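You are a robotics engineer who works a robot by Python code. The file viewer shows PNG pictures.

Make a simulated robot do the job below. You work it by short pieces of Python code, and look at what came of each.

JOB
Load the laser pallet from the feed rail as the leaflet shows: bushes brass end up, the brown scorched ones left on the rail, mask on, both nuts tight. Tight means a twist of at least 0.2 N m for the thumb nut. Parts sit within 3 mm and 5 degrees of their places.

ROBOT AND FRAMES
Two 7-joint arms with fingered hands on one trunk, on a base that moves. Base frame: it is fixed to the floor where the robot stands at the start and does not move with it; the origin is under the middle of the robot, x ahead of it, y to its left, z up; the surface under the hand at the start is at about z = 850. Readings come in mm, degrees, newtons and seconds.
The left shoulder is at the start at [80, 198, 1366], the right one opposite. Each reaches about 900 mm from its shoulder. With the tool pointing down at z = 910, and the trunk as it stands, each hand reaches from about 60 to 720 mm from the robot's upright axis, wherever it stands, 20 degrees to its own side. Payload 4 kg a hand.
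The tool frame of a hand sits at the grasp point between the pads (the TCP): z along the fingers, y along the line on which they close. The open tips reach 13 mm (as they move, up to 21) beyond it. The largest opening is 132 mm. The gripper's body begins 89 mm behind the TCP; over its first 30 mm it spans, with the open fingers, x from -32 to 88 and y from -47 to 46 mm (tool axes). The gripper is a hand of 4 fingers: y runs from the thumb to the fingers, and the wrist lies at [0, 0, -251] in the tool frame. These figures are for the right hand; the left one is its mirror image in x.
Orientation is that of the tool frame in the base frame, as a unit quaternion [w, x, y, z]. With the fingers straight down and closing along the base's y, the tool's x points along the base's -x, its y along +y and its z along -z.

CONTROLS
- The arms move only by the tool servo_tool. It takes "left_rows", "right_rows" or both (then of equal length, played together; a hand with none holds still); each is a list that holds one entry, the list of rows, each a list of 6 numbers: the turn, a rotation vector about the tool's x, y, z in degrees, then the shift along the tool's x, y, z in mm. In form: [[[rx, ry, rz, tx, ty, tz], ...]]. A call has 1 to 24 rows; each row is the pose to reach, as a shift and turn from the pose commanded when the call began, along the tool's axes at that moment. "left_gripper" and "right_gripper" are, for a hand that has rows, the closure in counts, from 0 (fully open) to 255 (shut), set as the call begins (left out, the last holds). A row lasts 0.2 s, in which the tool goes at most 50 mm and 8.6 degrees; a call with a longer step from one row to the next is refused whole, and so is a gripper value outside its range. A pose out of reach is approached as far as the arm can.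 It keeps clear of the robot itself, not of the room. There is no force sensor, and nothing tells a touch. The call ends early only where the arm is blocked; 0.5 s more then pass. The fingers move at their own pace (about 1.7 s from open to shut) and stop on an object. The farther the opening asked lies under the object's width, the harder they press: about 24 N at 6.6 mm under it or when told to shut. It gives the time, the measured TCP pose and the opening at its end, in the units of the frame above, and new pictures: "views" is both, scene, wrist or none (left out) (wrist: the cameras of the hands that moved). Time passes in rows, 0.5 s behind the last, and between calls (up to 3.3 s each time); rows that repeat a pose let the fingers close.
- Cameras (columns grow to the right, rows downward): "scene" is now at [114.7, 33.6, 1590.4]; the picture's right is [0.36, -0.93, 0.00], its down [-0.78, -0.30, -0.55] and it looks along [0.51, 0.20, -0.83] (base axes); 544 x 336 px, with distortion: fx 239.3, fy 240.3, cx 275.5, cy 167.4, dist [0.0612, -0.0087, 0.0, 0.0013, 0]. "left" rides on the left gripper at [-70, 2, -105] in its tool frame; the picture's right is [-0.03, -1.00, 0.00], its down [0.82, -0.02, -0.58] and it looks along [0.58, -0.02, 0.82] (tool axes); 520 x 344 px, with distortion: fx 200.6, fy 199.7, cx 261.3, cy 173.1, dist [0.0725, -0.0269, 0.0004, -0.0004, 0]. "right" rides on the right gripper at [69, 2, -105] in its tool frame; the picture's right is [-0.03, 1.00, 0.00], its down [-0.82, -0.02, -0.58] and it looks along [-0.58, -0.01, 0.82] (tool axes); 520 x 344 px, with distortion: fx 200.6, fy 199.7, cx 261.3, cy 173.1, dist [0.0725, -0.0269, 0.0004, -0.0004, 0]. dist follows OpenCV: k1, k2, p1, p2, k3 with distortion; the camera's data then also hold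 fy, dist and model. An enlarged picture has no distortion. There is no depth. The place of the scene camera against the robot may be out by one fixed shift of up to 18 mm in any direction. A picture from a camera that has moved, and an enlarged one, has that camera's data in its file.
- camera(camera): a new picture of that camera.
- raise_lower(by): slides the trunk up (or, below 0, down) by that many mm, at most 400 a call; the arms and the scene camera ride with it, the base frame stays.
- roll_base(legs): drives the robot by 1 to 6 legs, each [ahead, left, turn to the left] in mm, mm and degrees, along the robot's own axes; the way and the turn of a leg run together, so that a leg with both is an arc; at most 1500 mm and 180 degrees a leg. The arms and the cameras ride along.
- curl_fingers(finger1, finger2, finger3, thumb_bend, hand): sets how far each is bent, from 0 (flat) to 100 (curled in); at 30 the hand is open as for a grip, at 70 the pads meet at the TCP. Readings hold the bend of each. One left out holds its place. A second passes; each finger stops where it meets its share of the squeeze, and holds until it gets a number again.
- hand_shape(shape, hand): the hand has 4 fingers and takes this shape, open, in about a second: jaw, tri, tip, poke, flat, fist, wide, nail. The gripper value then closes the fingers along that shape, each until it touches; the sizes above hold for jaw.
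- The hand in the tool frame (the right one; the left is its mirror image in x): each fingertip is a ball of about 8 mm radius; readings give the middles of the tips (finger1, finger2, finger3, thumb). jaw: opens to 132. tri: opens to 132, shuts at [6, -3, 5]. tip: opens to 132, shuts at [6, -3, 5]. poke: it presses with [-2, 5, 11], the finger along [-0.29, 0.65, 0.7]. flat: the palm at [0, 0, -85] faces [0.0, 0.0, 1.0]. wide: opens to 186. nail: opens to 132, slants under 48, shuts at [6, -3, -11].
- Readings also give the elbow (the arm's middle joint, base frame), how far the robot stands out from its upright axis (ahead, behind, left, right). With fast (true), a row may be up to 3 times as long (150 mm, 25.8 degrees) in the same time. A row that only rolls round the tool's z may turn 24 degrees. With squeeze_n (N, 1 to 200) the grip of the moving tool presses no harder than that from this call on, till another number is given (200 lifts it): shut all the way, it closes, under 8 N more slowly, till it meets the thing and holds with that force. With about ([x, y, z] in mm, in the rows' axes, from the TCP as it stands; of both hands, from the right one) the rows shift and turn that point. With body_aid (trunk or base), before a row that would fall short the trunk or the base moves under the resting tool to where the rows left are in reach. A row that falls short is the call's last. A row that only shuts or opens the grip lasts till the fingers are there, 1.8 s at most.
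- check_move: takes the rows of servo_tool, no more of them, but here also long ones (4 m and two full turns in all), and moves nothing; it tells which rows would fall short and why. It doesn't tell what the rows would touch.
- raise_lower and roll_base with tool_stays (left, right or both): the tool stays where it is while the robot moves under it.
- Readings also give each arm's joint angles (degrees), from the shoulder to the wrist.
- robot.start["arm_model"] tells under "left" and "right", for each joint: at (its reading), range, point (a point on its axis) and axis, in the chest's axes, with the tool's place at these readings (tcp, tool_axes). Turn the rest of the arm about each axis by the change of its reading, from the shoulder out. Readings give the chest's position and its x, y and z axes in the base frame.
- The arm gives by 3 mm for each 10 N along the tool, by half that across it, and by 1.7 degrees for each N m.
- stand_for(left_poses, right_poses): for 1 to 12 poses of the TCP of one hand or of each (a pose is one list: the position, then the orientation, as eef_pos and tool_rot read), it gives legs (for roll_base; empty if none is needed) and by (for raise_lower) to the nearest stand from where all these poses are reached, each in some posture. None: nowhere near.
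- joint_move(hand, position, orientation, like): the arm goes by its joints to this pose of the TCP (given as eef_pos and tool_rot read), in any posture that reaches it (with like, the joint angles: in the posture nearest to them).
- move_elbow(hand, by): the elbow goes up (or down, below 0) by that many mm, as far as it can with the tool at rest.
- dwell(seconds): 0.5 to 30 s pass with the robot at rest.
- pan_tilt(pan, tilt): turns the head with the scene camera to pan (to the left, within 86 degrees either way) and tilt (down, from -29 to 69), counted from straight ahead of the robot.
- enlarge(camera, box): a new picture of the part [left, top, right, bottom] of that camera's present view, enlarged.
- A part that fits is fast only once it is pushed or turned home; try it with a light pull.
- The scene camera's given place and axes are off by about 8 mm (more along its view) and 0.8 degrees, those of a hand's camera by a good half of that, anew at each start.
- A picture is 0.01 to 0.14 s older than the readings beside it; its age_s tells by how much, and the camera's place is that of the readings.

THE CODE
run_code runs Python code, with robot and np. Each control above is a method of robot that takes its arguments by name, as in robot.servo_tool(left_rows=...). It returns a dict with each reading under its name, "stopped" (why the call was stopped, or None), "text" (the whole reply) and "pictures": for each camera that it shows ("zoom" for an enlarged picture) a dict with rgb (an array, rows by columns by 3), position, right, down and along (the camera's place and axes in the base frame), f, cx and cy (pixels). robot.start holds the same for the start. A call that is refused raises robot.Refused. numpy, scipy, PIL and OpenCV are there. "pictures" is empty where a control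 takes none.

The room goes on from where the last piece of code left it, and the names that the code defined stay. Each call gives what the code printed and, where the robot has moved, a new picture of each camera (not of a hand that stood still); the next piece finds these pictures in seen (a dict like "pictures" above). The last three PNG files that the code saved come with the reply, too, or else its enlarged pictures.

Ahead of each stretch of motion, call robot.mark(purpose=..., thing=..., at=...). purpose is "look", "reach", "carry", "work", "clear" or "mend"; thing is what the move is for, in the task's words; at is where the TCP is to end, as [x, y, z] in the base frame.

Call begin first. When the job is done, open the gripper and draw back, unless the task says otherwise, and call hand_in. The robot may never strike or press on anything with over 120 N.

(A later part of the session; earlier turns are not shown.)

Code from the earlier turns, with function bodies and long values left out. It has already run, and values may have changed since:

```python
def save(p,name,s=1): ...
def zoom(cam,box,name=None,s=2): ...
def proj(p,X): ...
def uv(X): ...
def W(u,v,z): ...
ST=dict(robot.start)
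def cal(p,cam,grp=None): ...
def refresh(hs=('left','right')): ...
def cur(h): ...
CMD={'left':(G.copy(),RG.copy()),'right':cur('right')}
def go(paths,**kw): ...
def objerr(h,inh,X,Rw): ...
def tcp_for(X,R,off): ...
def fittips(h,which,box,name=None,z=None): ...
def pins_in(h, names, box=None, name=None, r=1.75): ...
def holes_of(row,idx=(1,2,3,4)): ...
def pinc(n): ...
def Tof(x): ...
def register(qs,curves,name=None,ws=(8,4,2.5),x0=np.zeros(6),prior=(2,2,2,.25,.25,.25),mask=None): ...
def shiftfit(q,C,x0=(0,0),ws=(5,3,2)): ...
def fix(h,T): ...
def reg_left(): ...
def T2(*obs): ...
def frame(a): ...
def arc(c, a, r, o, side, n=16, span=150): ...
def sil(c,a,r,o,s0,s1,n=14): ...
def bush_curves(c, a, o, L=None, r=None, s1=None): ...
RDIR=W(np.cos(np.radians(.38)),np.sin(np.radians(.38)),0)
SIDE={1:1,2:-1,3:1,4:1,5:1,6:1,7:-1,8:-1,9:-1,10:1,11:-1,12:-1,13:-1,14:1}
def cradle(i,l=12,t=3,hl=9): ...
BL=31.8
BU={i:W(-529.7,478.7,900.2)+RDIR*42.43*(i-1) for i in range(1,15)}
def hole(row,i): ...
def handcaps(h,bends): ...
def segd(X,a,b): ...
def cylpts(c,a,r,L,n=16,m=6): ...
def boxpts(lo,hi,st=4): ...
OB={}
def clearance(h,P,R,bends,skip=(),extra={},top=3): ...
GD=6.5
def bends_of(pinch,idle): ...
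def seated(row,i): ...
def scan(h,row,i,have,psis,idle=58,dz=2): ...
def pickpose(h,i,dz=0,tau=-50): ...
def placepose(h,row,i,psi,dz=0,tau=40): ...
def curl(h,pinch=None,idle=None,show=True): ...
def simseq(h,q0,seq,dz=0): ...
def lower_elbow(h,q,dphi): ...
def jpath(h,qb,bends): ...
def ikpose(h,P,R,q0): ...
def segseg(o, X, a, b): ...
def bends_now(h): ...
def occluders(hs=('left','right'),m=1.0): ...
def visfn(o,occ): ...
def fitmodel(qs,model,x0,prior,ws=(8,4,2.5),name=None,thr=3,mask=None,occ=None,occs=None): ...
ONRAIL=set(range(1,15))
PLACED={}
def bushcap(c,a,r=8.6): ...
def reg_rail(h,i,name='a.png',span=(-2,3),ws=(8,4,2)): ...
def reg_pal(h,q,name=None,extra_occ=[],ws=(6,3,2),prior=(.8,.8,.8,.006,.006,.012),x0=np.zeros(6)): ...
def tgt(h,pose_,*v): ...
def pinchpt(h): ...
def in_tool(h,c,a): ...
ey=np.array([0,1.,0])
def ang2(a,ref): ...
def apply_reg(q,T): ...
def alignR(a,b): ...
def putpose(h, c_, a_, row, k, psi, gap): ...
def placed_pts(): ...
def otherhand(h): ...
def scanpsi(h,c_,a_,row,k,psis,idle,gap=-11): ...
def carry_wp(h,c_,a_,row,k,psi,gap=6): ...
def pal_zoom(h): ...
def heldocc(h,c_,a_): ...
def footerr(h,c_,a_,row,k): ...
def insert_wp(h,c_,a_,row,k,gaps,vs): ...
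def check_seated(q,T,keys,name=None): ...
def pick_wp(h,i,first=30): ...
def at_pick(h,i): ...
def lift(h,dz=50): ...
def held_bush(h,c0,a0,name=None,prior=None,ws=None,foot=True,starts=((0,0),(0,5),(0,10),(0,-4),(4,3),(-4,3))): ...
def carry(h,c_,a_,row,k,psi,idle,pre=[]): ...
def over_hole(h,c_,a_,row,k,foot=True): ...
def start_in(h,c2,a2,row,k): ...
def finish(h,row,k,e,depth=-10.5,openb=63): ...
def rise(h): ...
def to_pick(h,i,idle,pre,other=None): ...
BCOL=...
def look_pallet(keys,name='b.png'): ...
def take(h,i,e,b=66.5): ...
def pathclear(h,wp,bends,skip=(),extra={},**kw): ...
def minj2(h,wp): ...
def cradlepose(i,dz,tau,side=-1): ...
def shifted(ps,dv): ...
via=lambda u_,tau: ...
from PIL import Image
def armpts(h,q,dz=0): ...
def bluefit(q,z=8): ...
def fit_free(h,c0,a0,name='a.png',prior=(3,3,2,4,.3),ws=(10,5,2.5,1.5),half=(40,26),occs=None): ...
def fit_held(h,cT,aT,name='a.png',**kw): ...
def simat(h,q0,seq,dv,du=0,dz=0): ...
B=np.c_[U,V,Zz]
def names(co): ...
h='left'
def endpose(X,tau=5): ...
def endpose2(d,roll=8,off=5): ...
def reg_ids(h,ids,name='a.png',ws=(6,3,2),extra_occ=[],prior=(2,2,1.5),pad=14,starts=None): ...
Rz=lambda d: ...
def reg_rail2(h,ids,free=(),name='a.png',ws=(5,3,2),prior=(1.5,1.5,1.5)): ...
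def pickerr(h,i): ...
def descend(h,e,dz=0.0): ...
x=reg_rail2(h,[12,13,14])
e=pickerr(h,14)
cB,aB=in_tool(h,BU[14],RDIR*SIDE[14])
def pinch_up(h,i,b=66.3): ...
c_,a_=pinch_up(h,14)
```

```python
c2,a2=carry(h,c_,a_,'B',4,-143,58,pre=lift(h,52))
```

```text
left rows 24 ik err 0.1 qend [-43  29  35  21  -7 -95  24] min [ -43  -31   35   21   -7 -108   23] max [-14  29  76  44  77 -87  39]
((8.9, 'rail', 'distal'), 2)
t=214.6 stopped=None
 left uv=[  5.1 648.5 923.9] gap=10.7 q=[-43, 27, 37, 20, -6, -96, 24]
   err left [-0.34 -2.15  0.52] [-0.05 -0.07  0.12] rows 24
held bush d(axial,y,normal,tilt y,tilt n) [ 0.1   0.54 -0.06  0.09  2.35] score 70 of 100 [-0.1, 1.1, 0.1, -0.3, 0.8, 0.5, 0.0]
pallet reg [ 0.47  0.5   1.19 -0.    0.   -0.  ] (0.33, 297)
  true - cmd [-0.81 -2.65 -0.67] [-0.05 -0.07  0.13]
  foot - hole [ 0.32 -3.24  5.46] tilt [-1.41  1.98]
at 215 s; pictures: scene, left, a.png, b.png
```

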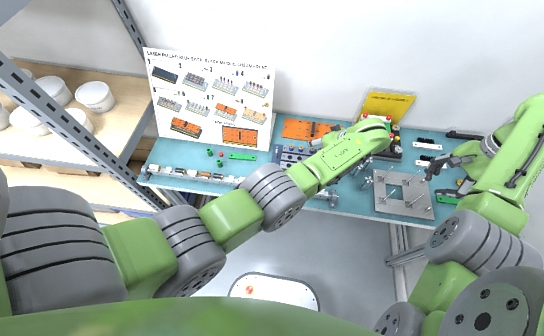

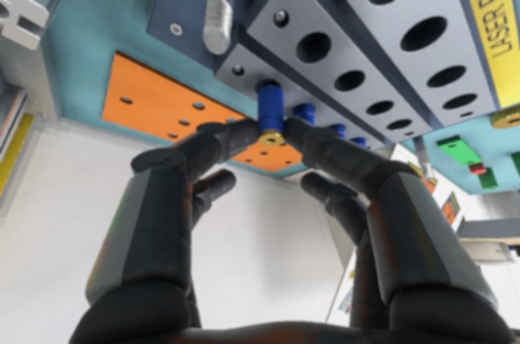

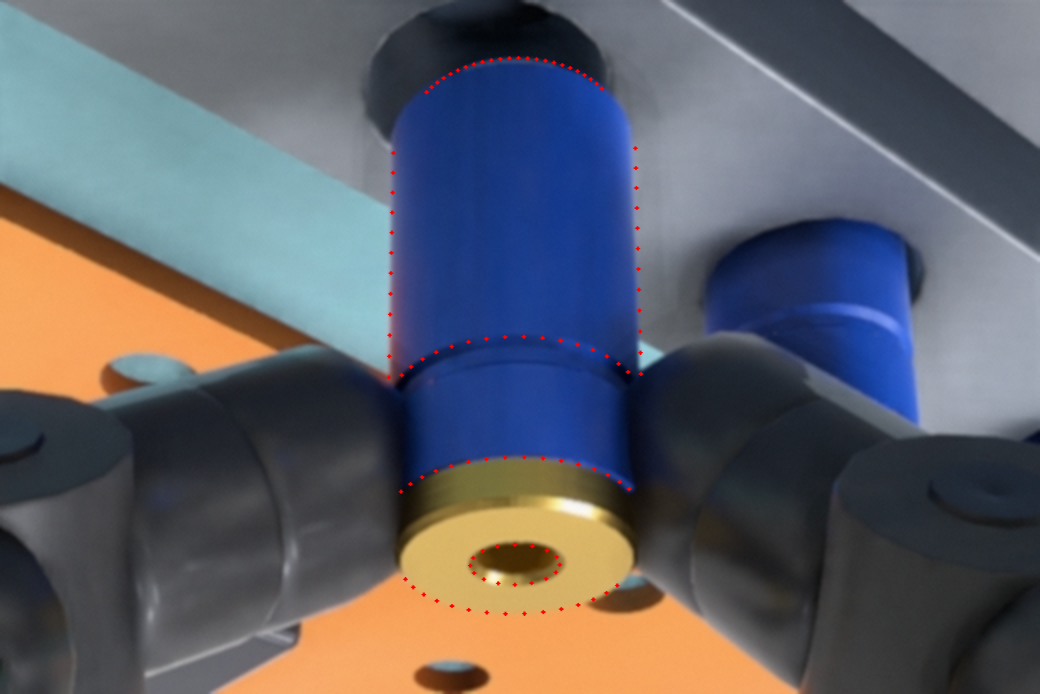

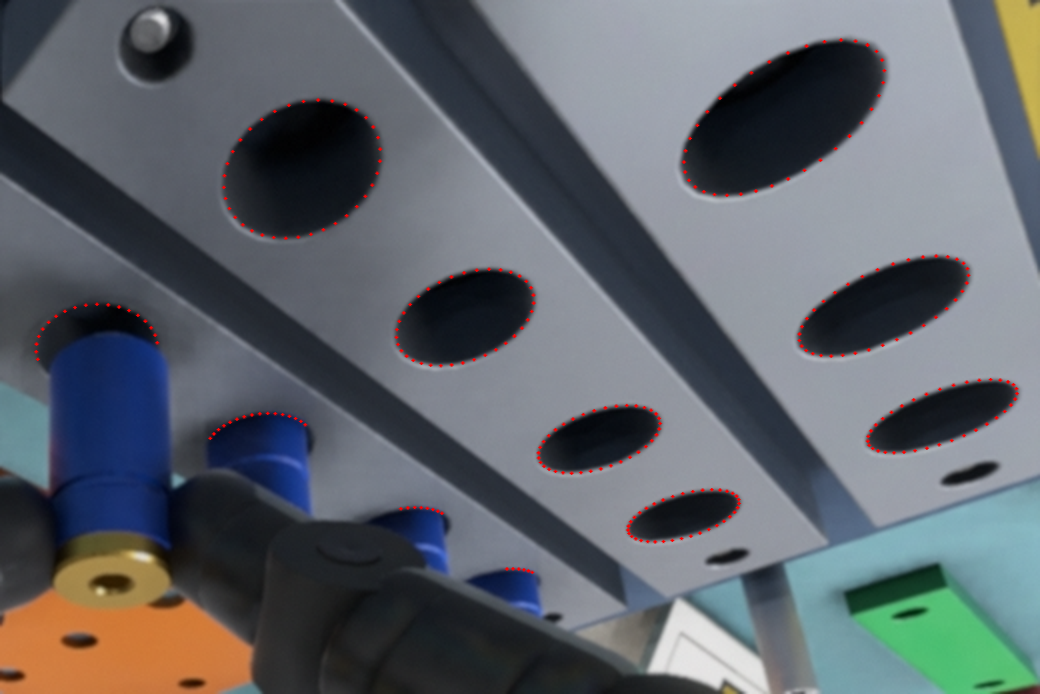

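```python
ok,e=start_in(h,c2,a2,'B',4)
if ok: finish(h,'B',4,e)
```

```text
held bush d(axial,y,normal,tilt y,tilt n) [-0.1  -0.03  0.32  0.63 -0.69] score 52 of 86 [-0.7, 1.0, -0.1, -0.4, 0.8, 0.7]
pallet reg [ 0.94  0.07  0.23 -0.    0.   -0.  ] (0.35, 267)
  true - cmd [-0.37 -2.15 -0.39] [0.17 0.05 0.11]
  foot - hole [-0.26  0.96 -4.86] tilt [ 1.04 -0.38]
in the hole
curl left None [63.0, 57.0, 57.0, 63.0] [[-18.3, 19.7, 4.9], [18.1, 29.0, 5.5], [18.4, -30.0, 5.6], [-19.1, -20.1, 5.0]]
at 218 s; pictures: scene, left, a.png
```

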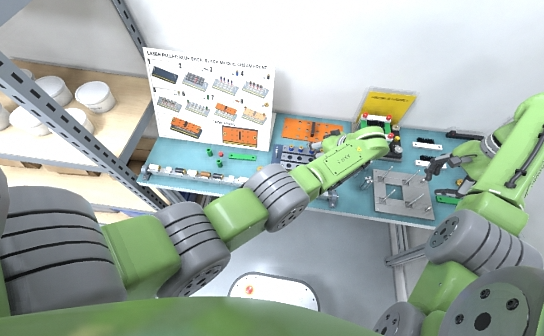

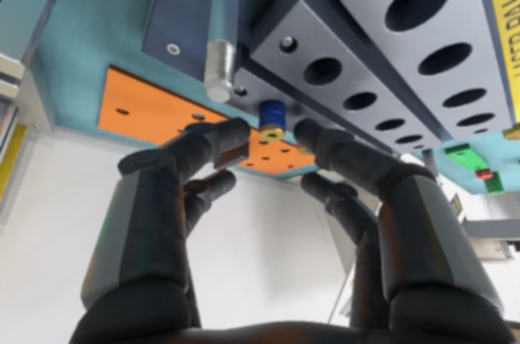

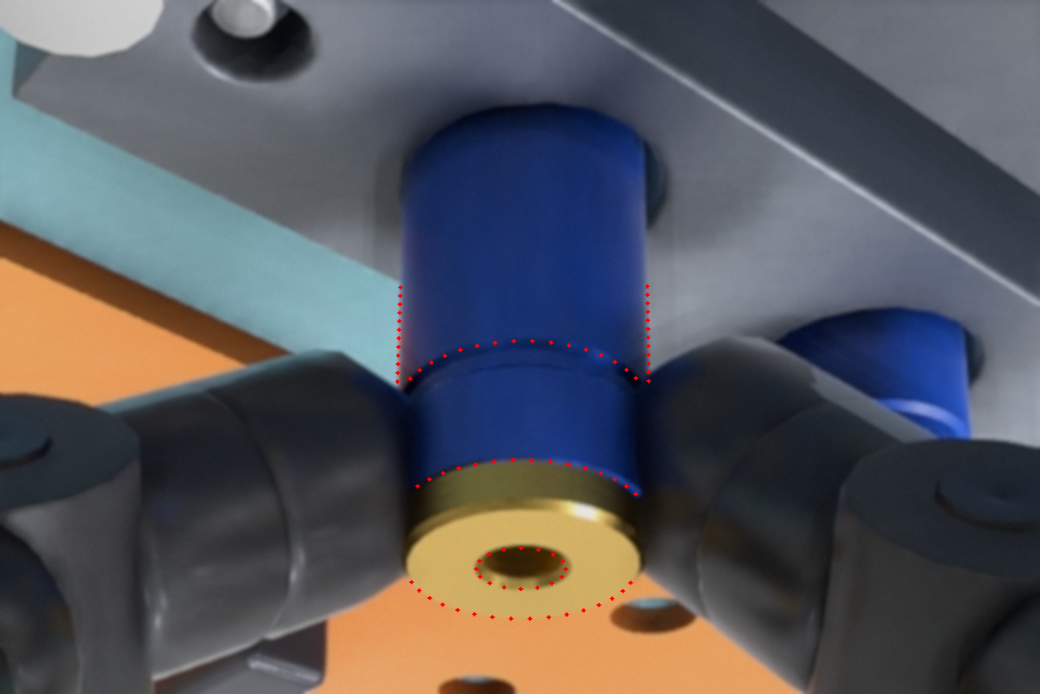

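```python
def seatcheck(h,keys,name='c.png'):
    q=pal_zoom(h);Tp=reg_pal(h,q,None);check_seated(q,Tp,keys,name)
seatcheck(h,[('B',4)])
def nominal(h): 
    i=13 if h=='left' else 10;P,R=pickpose(h,i);return R.T@(BU[i]-P),R.T@(RDIR*SIDE[i])
keep=dict(PLACED)
def scan2(h,row,k,psis,idle=58):
    c_,a_=nominal(h);ex=placed_pts()
    print(h,row,k,[(psi,)+clearance(h,*putpose(h,c_,a_,row,k,psi,-11),bends_of(63.3,idle),extra=ex,top=1)[0] for psi in psis])
scan2('left','M',1,[-180,-175,-170,-165,-160,-150,-140,-130]);PLACED['M',1]='black'
scan2('right','M',4,[180,175,170,165,160,150,140]);PLACED['M',4]='black'
scan2('right','M',3,[155,150,145,140,135,130]);PLACED['M',3]='black'
scan2('right','M',2,[150,145,140,135,130,125])
PLACED.clear();PLACED.update(keep)
```

```text
pallet reg [ 1.67  0.63  1.13 -0.    0.   -0.  ] (0.34, 281)
  top of ('B', 4) off by [-0.  -0.   0.1] (0.33, 41)
left M 1 [(-180, 3.3, 'stL', 'DIP'), (-175, 6.1, 'stL', 'DIP'), (-170, 6.1, 'strips', 'distal'), (-165, 5.9, 'stL', 'distal'), (-160, 4.1, 'stL', 'distal'), (-150, 0.6, 'stL', 'distal'), (-140, -1.8, 'stL', 'distal'), (-130, -1.1, 'stL', 'distal')]
right M 4 [(180, 4.0, 'stR', 'DIP'), (175, 6.1, 'strips', 'distal'), (170, 6.1, 'strips', 'distal'), (165, 5.7, 'stR', 'distal'), (160, 3.8, 'stR', 'distal'), (150, 0.6, 'stR', 'distal'), (140, -1.7, 'stR', 'distal')]
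right M 3 [(155, 2.7, 'M4', 'distal'), (150, 4.1, 'M4', 'distal'), (145, 5.5, 'M4', 'distal'), (140, 5.9, 'B2', 'DIP'), (135, 4.1, 'B2', 'DIP'), (130, 2.6, 'B2', 'DIP')]
right M 2 [(150, -3.4, 'M1', 'distal'), (145, -1.6, 'M1', 'distal'), (140, 0.5, 'M1', 'distal'), (135, 2.6, 'M1', 'DIP'), (130, 1.4, 'B1', 'DIP'), (125, 0.4, 'B1', 'DIP')]
at 218 s; pictures: c.png
```

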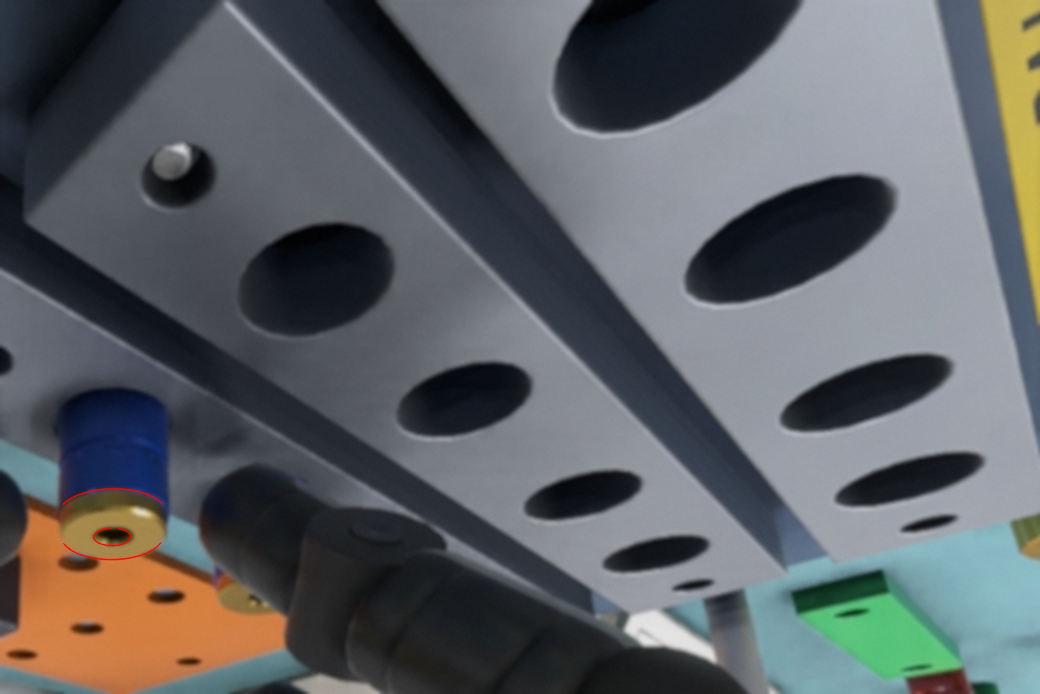

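```python
def to_pick2(h,i,ids,pre,other=None,idle=58):
    wp=pre+[tgt(h,pickpose(h,i,52)),tgt(h,pickpose(h,i,32),13),tgt(h,pickpose(h,i,14),8)]
    pc=pathclear(h,wp,bends_of(63,idle),extra={**placed_pts(),**({} if other else otherhand(h))});m2=minj2(h,wp);print(pc,m2)
    assert pc[0][0]>2 and m2>-38.5
    robot.mark(purpose='reach',thing=BCOL[i]+' bush',at=pickpose(h,i)[0].tolist())
    go({h:wp,**(other or {})})
    reg_rail2(h,ids);return pickerr(h,i)
e=to_pick2('left',13,[12,13],rise('left'))
```

```text
left rows 24 ik err 0.2 qend [ -6 -32  73  41  80 -96  27] min [ -44  -35   31   19  -11 -109   24] max [ -6  30  80  44  81 -92  37]
((2.4, 'B4', 'distal'), 0) -34.957739587875686
t=223.1 stopped=None
 left uv=[-46.9 479.  902.6] gap=24.7 q=[-6, -32, 72, 43, 80, -96, 28]
   err left [-0.26 -2.91 -1.05] [ 0.16  0.02 -0.03] rows 24
rail reg [ 0.27  0.27 -0.24] (0.5, 52)
  true - cmd [-0.52 -3.18 -0.81] [ 0.16  0.02 -0.03]
pinch - wanted [-0.5 -3.2 13.2]
at 223 s; pictures: scene, left, a.png, b.png
```

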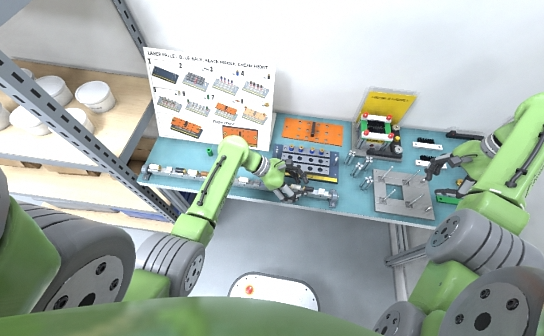

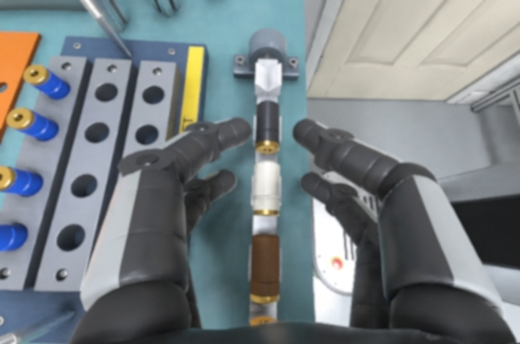

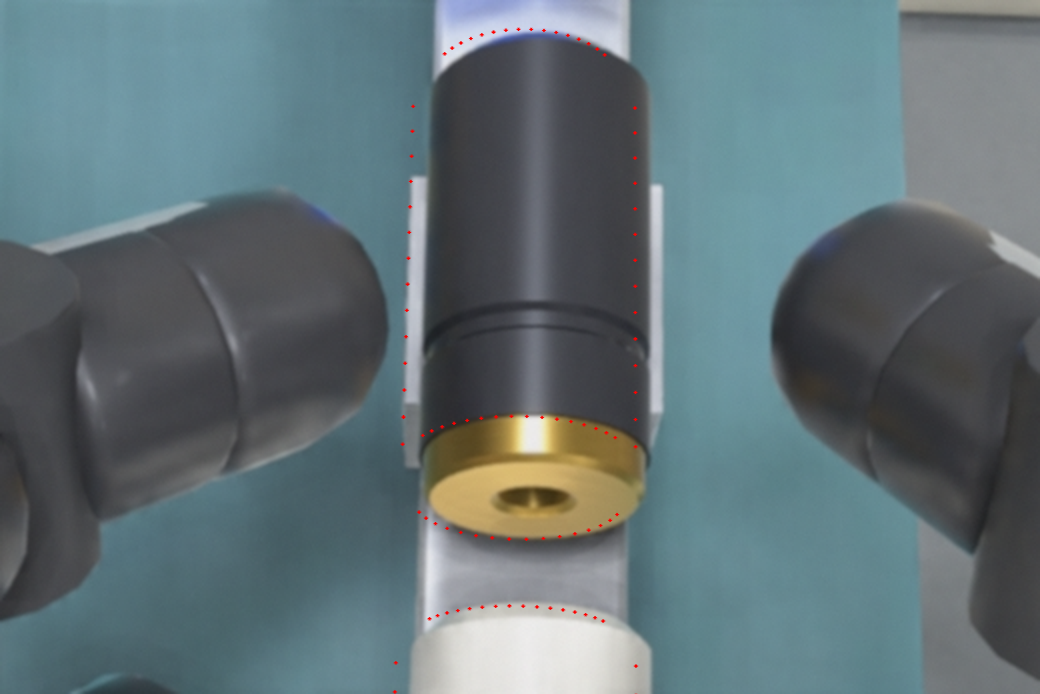

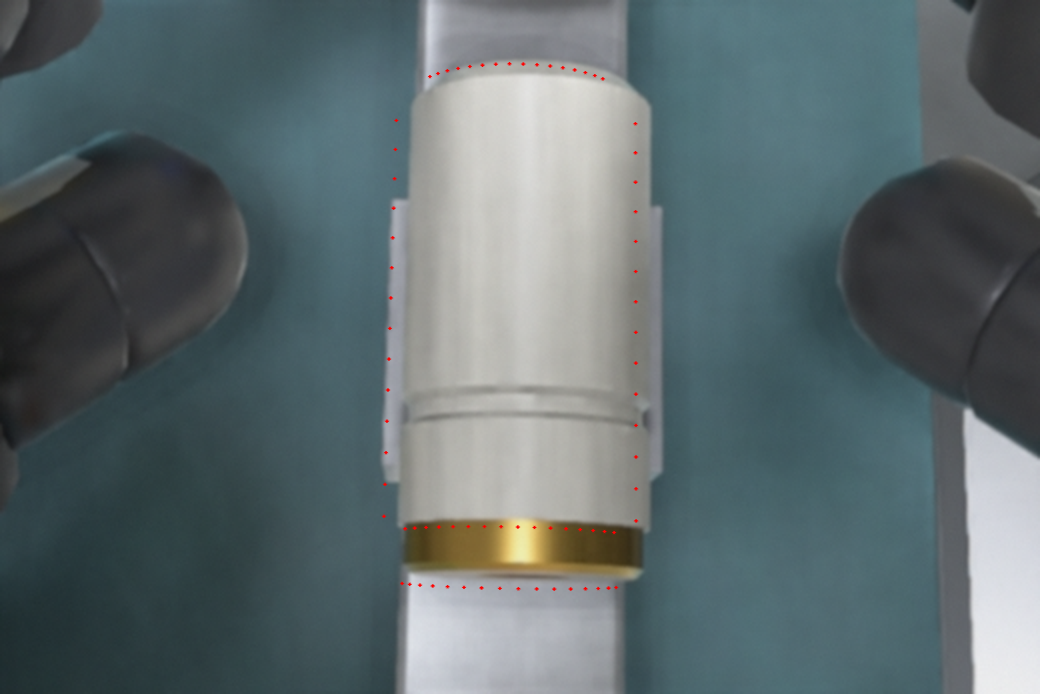

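```python
CMD['left']=(CMD['left'][0]+W(0,-2,-0.2),CMD['left'][1])
def reg_rail2(h,ids,free=(),name='a.png',prior=(1.5,1.5,1.5),own_only=False):
    refresh([h]);q0=cal(robot.camera(camera=h)['pictures'][h],h);o=q0['position']
    px=proj(q0,np.array([BU[k]+s*RDIR*20 for k in ids for s in(-1,1)]));cx=px[:,0].mean();y0,y1=max(px[:,1].min()-4,0),min(px[:,1].max()+4,318)
    n=max(int(np.ceil((y1-y0)/105)),1);qs=[cal(zoom(h,[cx-30,max(m-56,0),cx+30,max(m-56,0)+112]),h) for m in y0+(np.arange(n)+.5)*(y1-y0)/n]
    curves=[];occs=[];own=[]
    for k in ids:
        Cs=bush_curves(BU[k],RDIR*SIDE[k],o,r=7.9);curves+=Cs;own+=[k]*len(Cs);occs+=[[bushcap(BU[j],RDIR) for j in ONRAIL if abs(j-k)==1]]*len(Cs)
    m=lambda x:[C+B@x[:3]+(RDIR*x[3+free.index(k)] if k in free else 0) for C,k in zip(curves,own)]
    d0=uv(cur(h)[0]-CMD[h][0]);best=None;pr=list(prior)+[2]*len(free);occ=occluders([h]);al=[]
    for s in [np.zeros(3),d0,d0/2+[0,1.2,0],d0/2-[0,1.2,0],d0/2+[1.2,0,0],d0/2-[1.2,0,0]]:
        x=fitmodel(qs,m,np.r_[s,np.zeros(len(free))],pr,ws=(6,3,2),occ=occ,occs=occs);sc=fitmodel.q[1]/(0.5+fitmodel.q[0]);al.append(sc)
        if best is None or sc>best[0]: best=(sc,x)
    x=fitmodel(qs,m,best[1],pr,ws=(2.5,2),name=['t%d.png'%i for i in range(n)],occ=occ,occs=occs)
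    if name: Image.fromarray(np.hstack([np.array(Image.open('t%d.png'%i))[:,300:740] for i in range(n)])).save(name)
    import os
    for i in range(n): os.remove('t%d.png'%i)
    with np.printoptions(precision=2): print('rail reg',x,fitmodel.q,np.round(al))
    fix(h,(np.eye(3),B@x[:3]));return x
reg_rail2('left',[11,12,13]);e=pickerr('left',13)
```

```text
rail reg [ 0.88 -0.58 -1.37] (0.44, 267) [284. 282. 164. 282. 285. 170.]
  true - cmd [-1.13 -0.33  0.52] [ 0.16  0.02 -0.03]
pinch - wanted [-1.1 -2.4 14.3]
at 223 s; pictures: a.png
```

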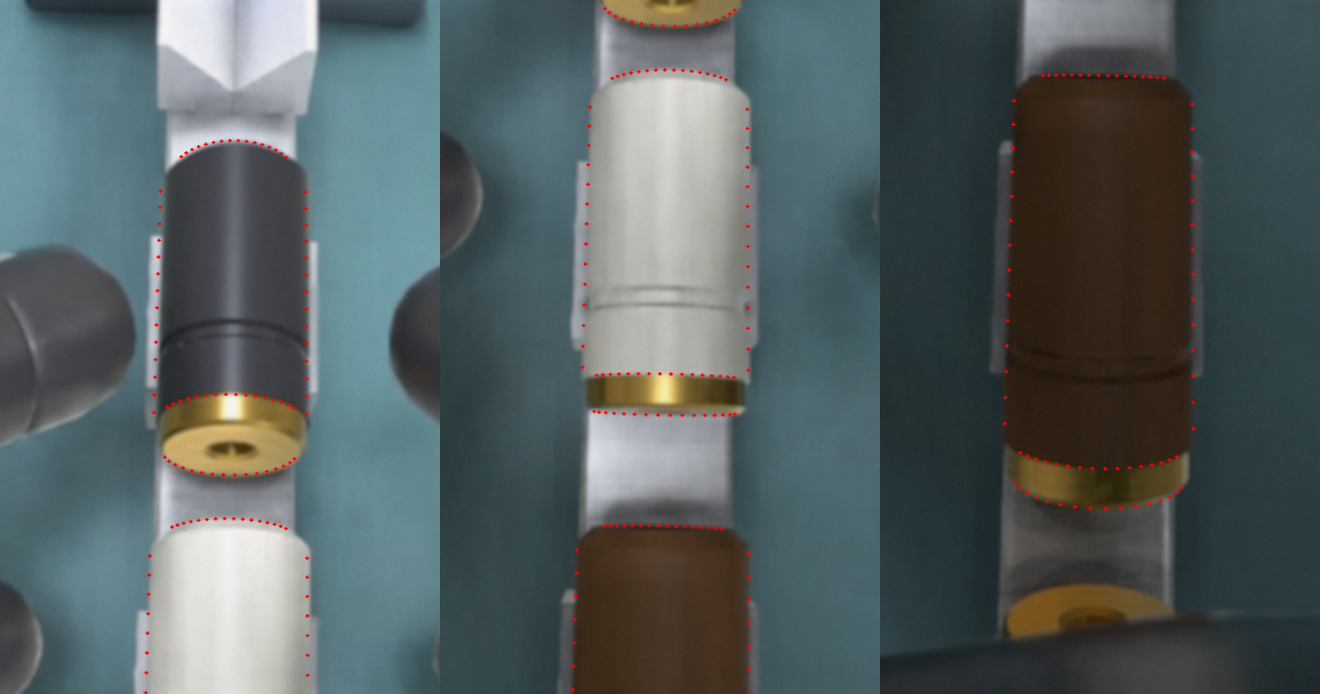

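```python
VB={'left':-0.5,'right':0.0}
def take2(h,i,e,ids,b=66.3):
    descend(h,e-np.array([0,VB[h],0]));reg_rail2(h,ids,name='d.png');e=pickerr(h,i)
    assert abs(e[1]-VB[h])<1.6 and abs(e[2])<0.9 and abs(e[0])<2.0,'not centred'
    return pinch_up(h,i,b)
def pinch_up(h,i,b=66.3):
    cB,aB=in_tool(h,BU[i],RDIR*SIDE[i]);curl(h,b)
    c_,a_=held_bush(h,cB,aB,'c.png',starts=((0,0),));assert held_bush.score>30
    ONRAIL.discard(i);OB.pop('b%d'%i,None);return c_,a_
h='left'
c_,a_=take2(h,13,e,[11,12,13])
c2,a2=carry(h,c_,a_,'M',1,-170,58,pre=lift(h,52))
```

```text
rail reg [ 0.16 -0.39 -0.6 ] (0.3, 216) [253. 253. 136. 262. 248. 133.]
  true - cmd [-0.58  0.79  0.99] [ 0.18 -0.01 -0.12]
pinch - wanted [0.5 0.6 0.5]
curl left None [66.0, 57.0, 57.0, 65.0] [[-17.8, 14.9, 6.2], [18.1, 29.0, 5.5], [18.4, -30.0, 5.6], [-18.2, -13.7, 5.0]]
held bush d(axial,y,normal,tilt y,tilt n) [0.08 0.37 0.01 0.11 0.67] score 20 of 68 [0.6, -2.6, -0.2, -0.5, 1.5, -0.9, -0.0]
Traceback (most recent call last):
  File "code145", line 11, in <module>
    c_,a_=take2(h,13,e,[11,12,13])
          ~~~~~^^^^^^^^^^^^^^^^^^^
  File "code145", line 5, in take2
    return pinch_up(h,i,b)
  File "code145", line 8, in pinch_up
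    c_,a_=held_bush(h,cB,aB,'c.png',starts=((0,0),));assert held_bush.score>30
                                                            ^^^^^^^^^^^^^^^^^^
AssertionError
at 226 s; pictures: scene, left, d.png, c.png
```

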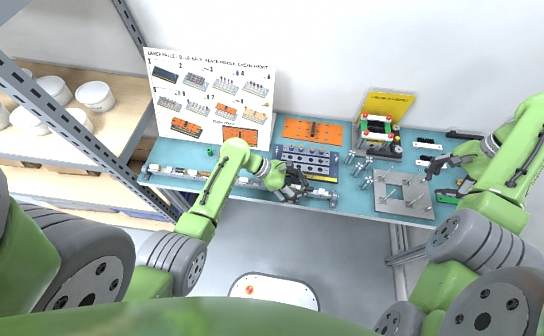

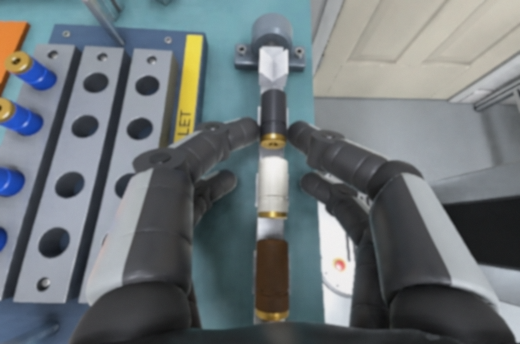

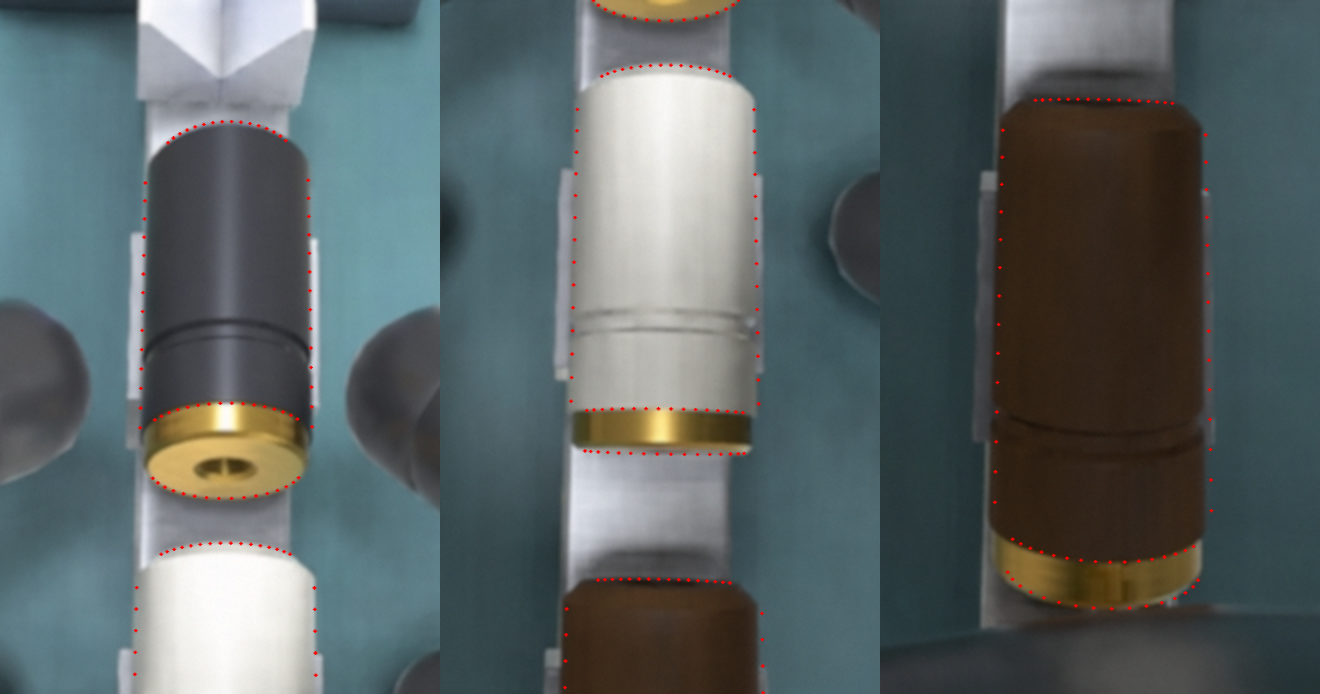

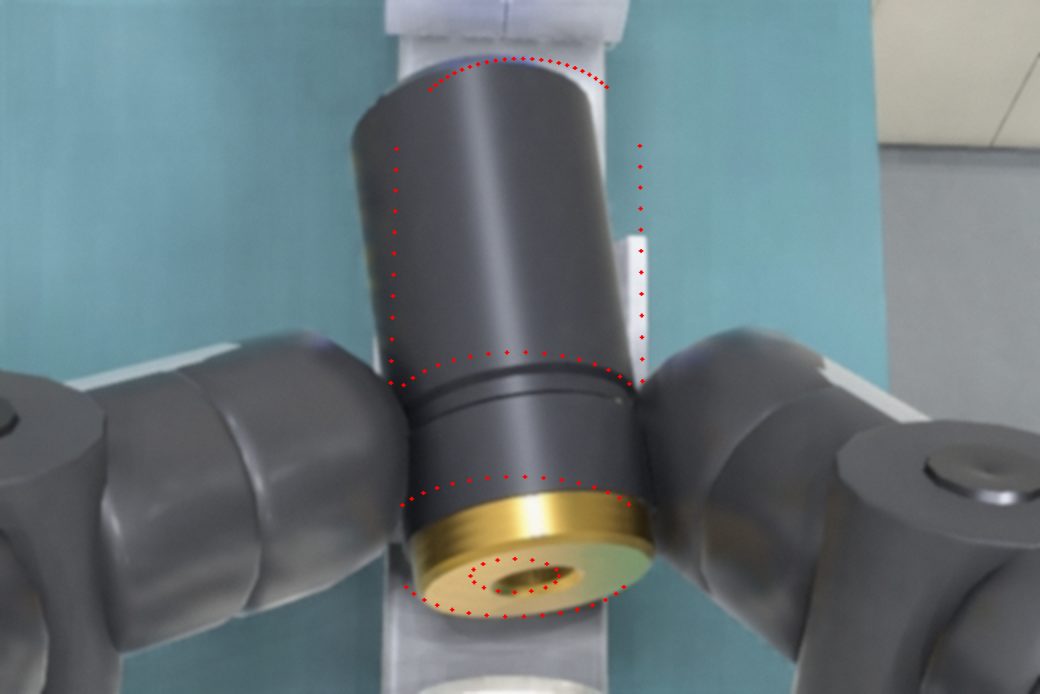

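```python
cB,aB=in_tool(h,BU[13],RDIR*SIDE[13])
c_,a_=held_bush(h,cB,aB,'c.png',starts=((8,0),(-8,0),(8,8),(-8,8),(8,-8),(-8,-8)))
c_,a_=held_bush(h,c_,a_,'c.png',starts=((0,0),(0,4),(0,-4)))
P,R=cur(h);print(uv(P+R@c_-BU[13]),np.degrees(uv(R@a_)))
zoom('scene',[280,174,316,201],'d.png');zoom('left',[235,95,310,160],'b.png');
```

```text
held bush d(axial,y,normal,tilt y,tilt n) [-0.36 -0.55  0.19  1.44 -9.28] score 39 of 73 [-0.3, 0.2, -0.8, 0.5, -0.8, -0.9, -0.3]
held bush d(axial,y,normal,tilt y,tilt n) [-0.46 -0.05  0.47 -0.25  2.71] score 40 of 70 [-0.4, 0.1, -0.5, -0.2, -0.6, None, -0.0]
[ 0.7 -0.8 -1.8] [-56.9   0.8   6.5]
at 226 s; pictures: c.png, d.png, b.png
```

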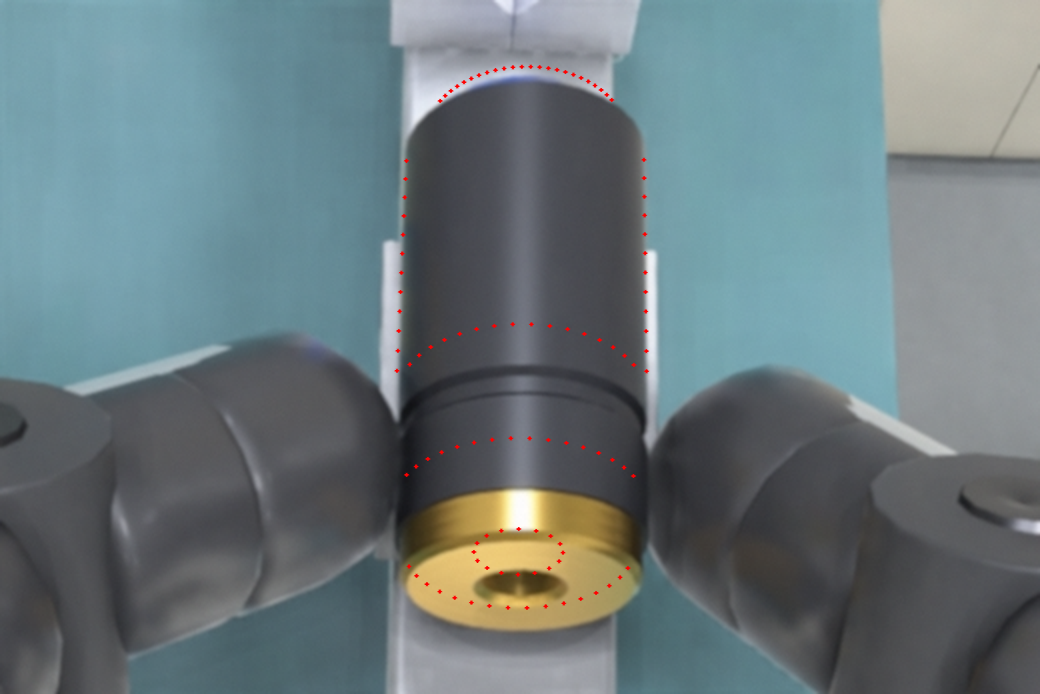

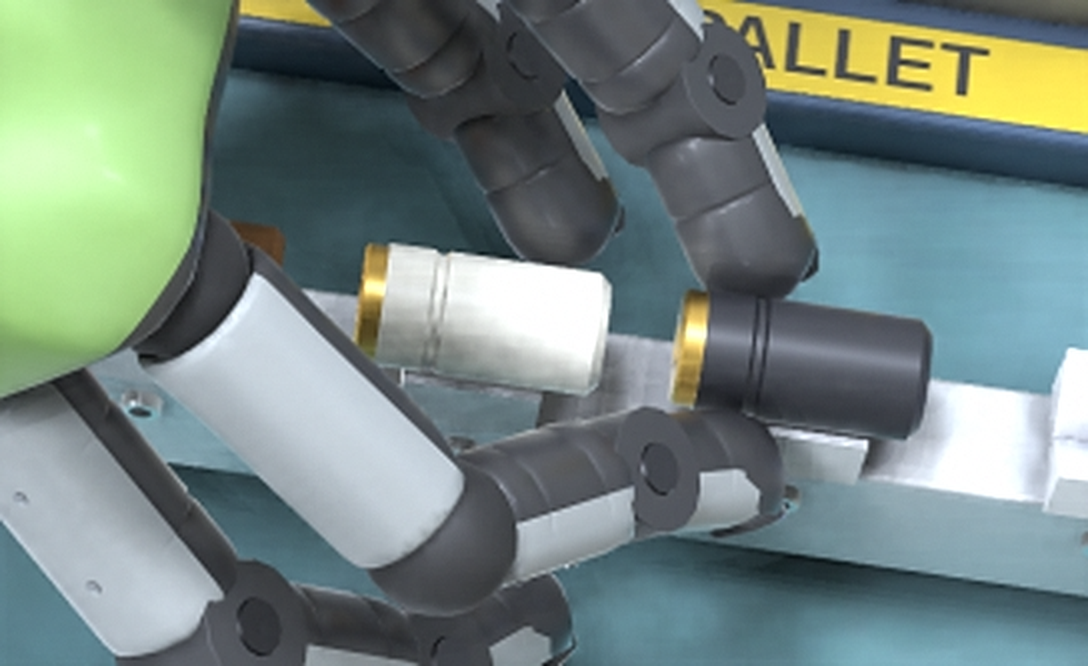

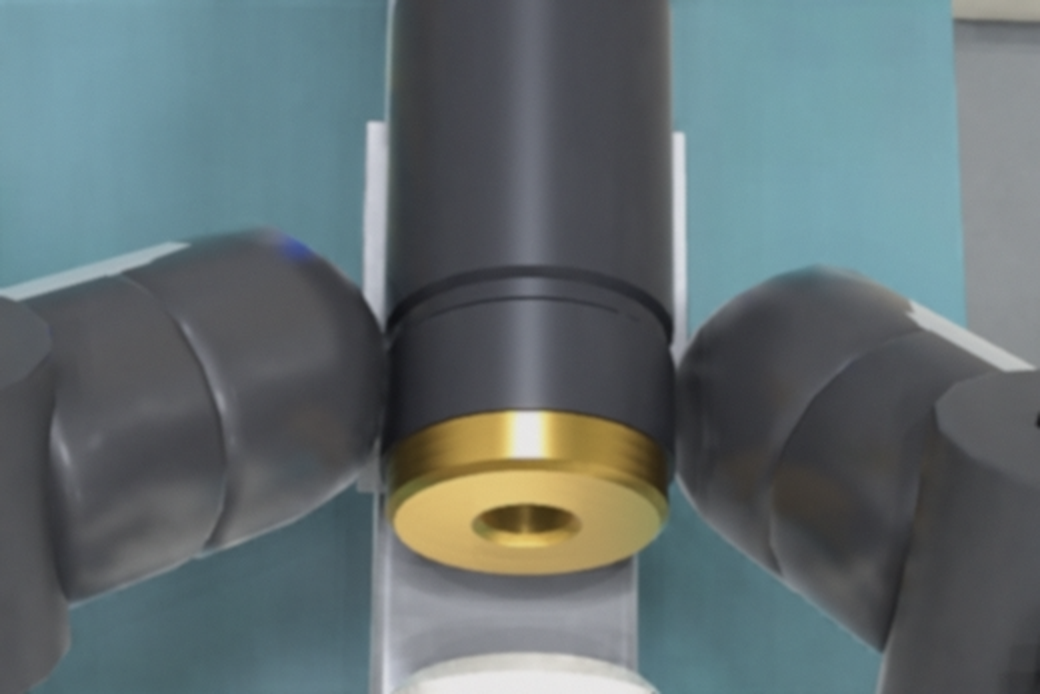

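```python
r=robot.enlarge(camera='left',box=[235,95,310,160]);save(r['pictures']['zoom'],'b.png',2);print({k:v for k,v in r.items() if k!='pictures'})
r=robot.check_move(left_rows=[[[0,0,0,0,0,0]]]);print({k:v for k,v in r.items() if k!='pictures'})
```

```text
{'stopped': None, 'text': '5.37 times; it has an f, cx and cy of its own', '5.37 times; it has an f, cx and cy of its own': ''}
{'stopped': None, 'text': 'every row is in reach\nleft fingertips at the last pose, as now bent (base frame): [[474.0, 152.0, 900.0], [483.0, 179.0, 873.0], [425.0, 164.0, 873.0], [444.0, 145.0, 899.0]]', 'every row is in reach': '', 'left fingertips at the last pose, as now bent (base frame)': [[474.0, 152.0, 900.0], [483.0, 179.0, 873.0], [425.0, 164.0, 873.0], [444.0, 145.0, 899.0]]}
at 226 s; pictures: scene, b.png
```

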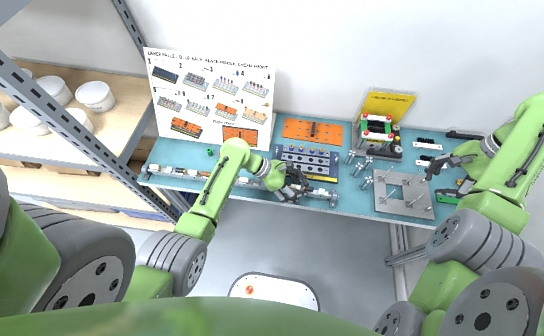

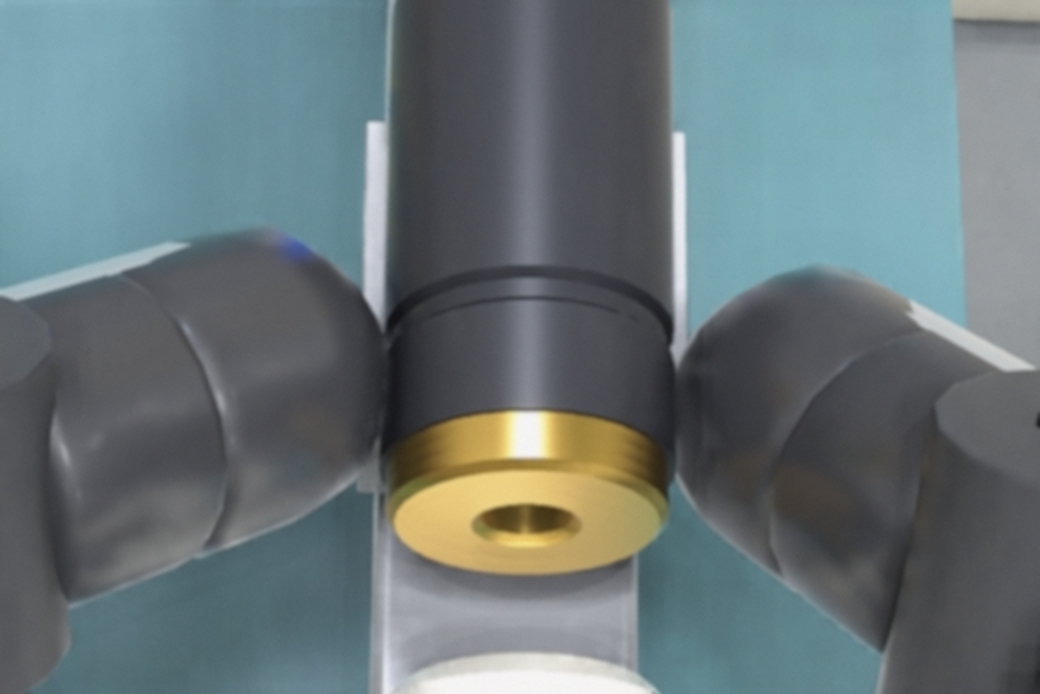

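```python
curl(h,67.2)
zoom('left',[235,95,310,160],'b.png');
```

```text
curl left None [65.0, 57.0, 57.0, 68.0] [[-18.0, 16.1, 4.7], [18.1, 29.0, 5.5], [18.4, -30.0, 5.6], [-20.2, -11.2, 4.8]]
at 227 s; pictures: scene, left, b.png
```

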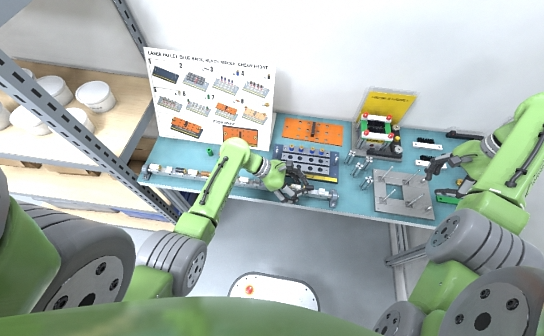

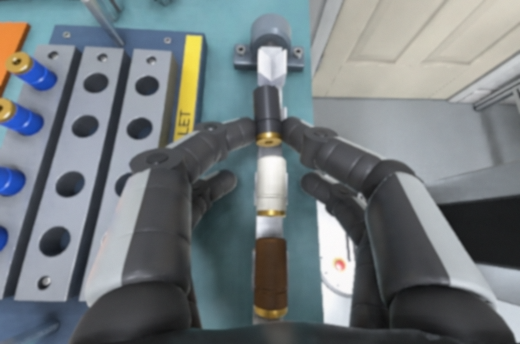

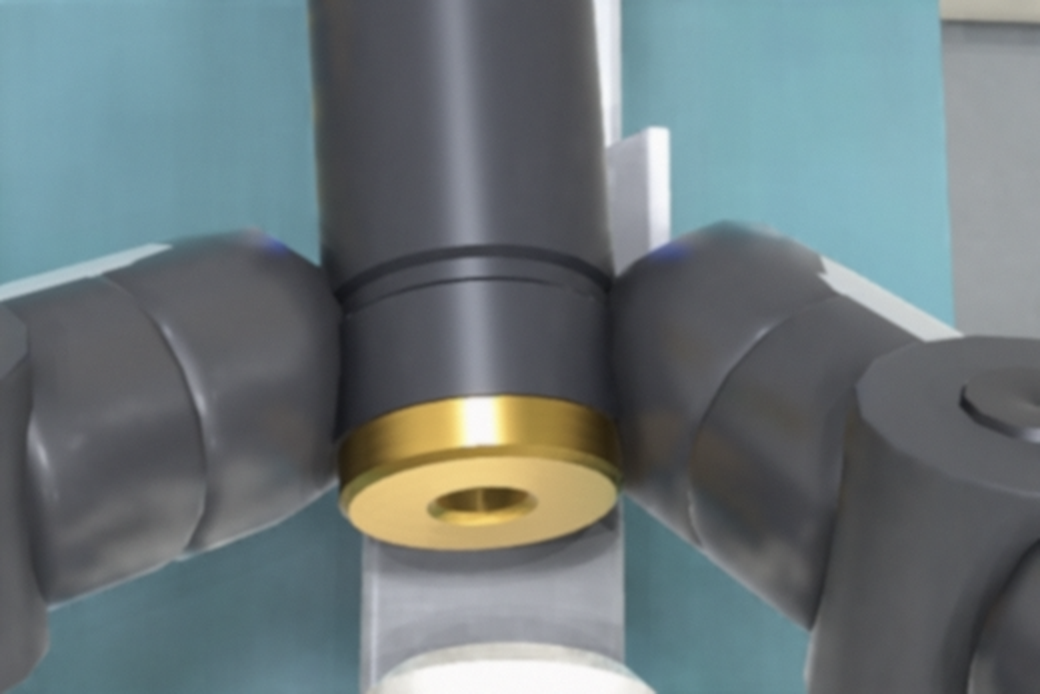

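```python
zoom('left',[235,95,310,160],'d.png');refresh([h])
cB,aB=in_tool(h,BU[13],RDIR*SIDE[13])
c_,a_=held_bush(h,cB,aB,'c.png',starts=((0,0),(4,0),(-4,0)))
print(robot.check_move(left_rows=[[[0,0,0,0,0,0]]])['text'])
```

```text
held bush d(axial,y,normal,tilt y,tilt n) [-0.4   1.15 -0.01 -2.25  3.26] score 32 of 89 [-1.8, -1.2, 0.2, -0.3, 0.7, 0.8, -0.2]
every row is in reach
left fingertips at the last pose, as now bent (base frame): [[474.0, 153.0, 901.0], [483.0, 179.0, 873.0], [425.0, 164.0, 873.0], [449.0, 145.0, 902.0]]
at 227 s; pictures: scene, d.png, c.png
```

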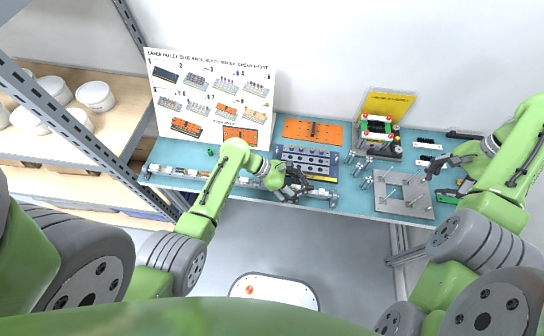

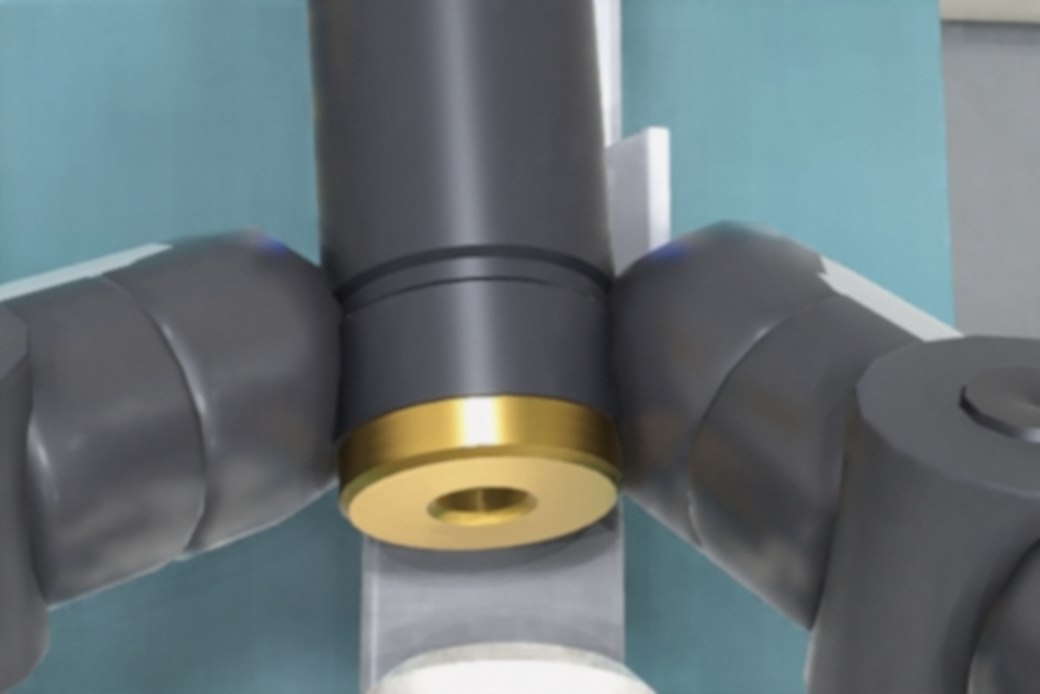

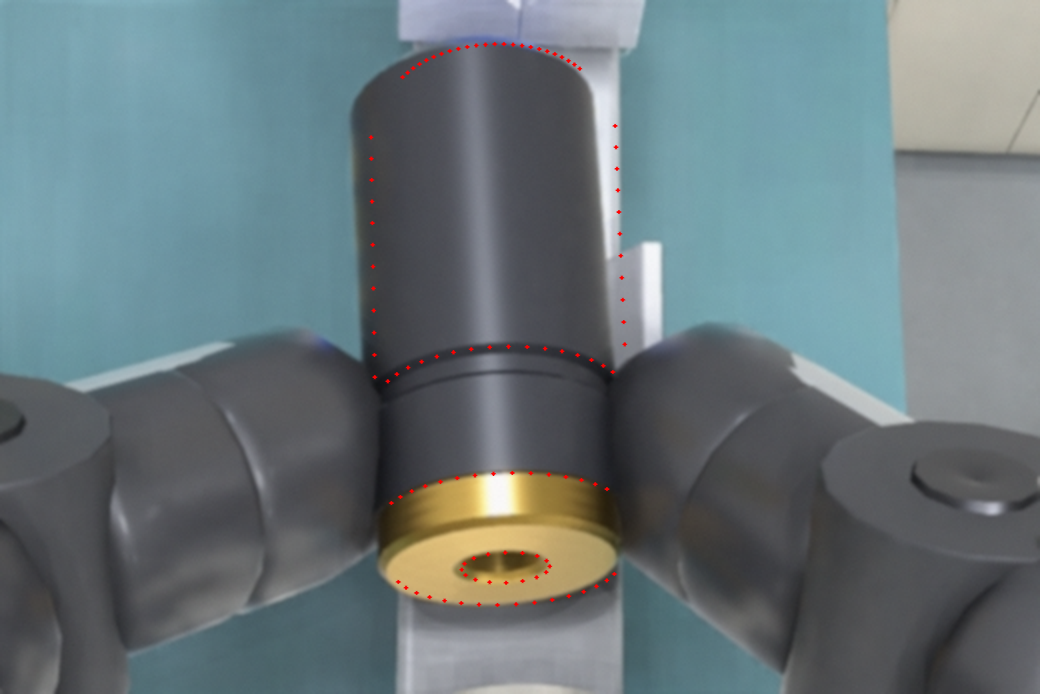

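```python
robot.mark(purpose='carry',thing='black bush',at=putpose(h,c_,a_,'M',1,-170,-10)[0].tolist())
c0,R0=CMD[h];go({h:[(c0+[0,0,10],R0,6)]},blend=0.3)
c_,a_=held_bush(h,c_,a_,'c.png',starts=((0,0),(3,0),(-3,0),(-3,-4),(-3,4),(0,-5)))
c_,a_=held_bush(h,c_,a_,'c.png',starts=((0,0),(-2,0),(2,0)));print(c_,a_*57.3,ST['left_fingertips'])
```

```text
t=228.4 stopped=None
 left uv=[-45.6 481.6 899.6] gap=11.5 q=[-7, -31, 71, 42, 79, -95, 27]
   err left [-0.1  -0.18  0.54] [0.12 0.07 0.02] rows 3
held bush d(axial,y,normal,tilt y,tilt n) [ 0.15 -0.14 -0.65 -5.64 -2.14] score 69 of 109 [-0.6, 0.6, 0.4, -0.4, 0.6, 1.0, 0.2]
held bush d(axial,y,normal,tilt y,tilt n) [ 0.05  0.01 -0.06 -0.02 -0.05] score 71 of 108 [-0.7, 0.5, 0.2, -0.6, 0.6, 1.0, 0.0]
[-24.4   2.9  12.4] [ 37.2  -8.  -42.9] [[-17.6, 14.7, 5.2], [18.1, 29.0, 5.5], [18.4, -30.0, 5.6], [-19.0, -12.5, 6.3]]
at 228 s; pictures: scene, left, c.png
```

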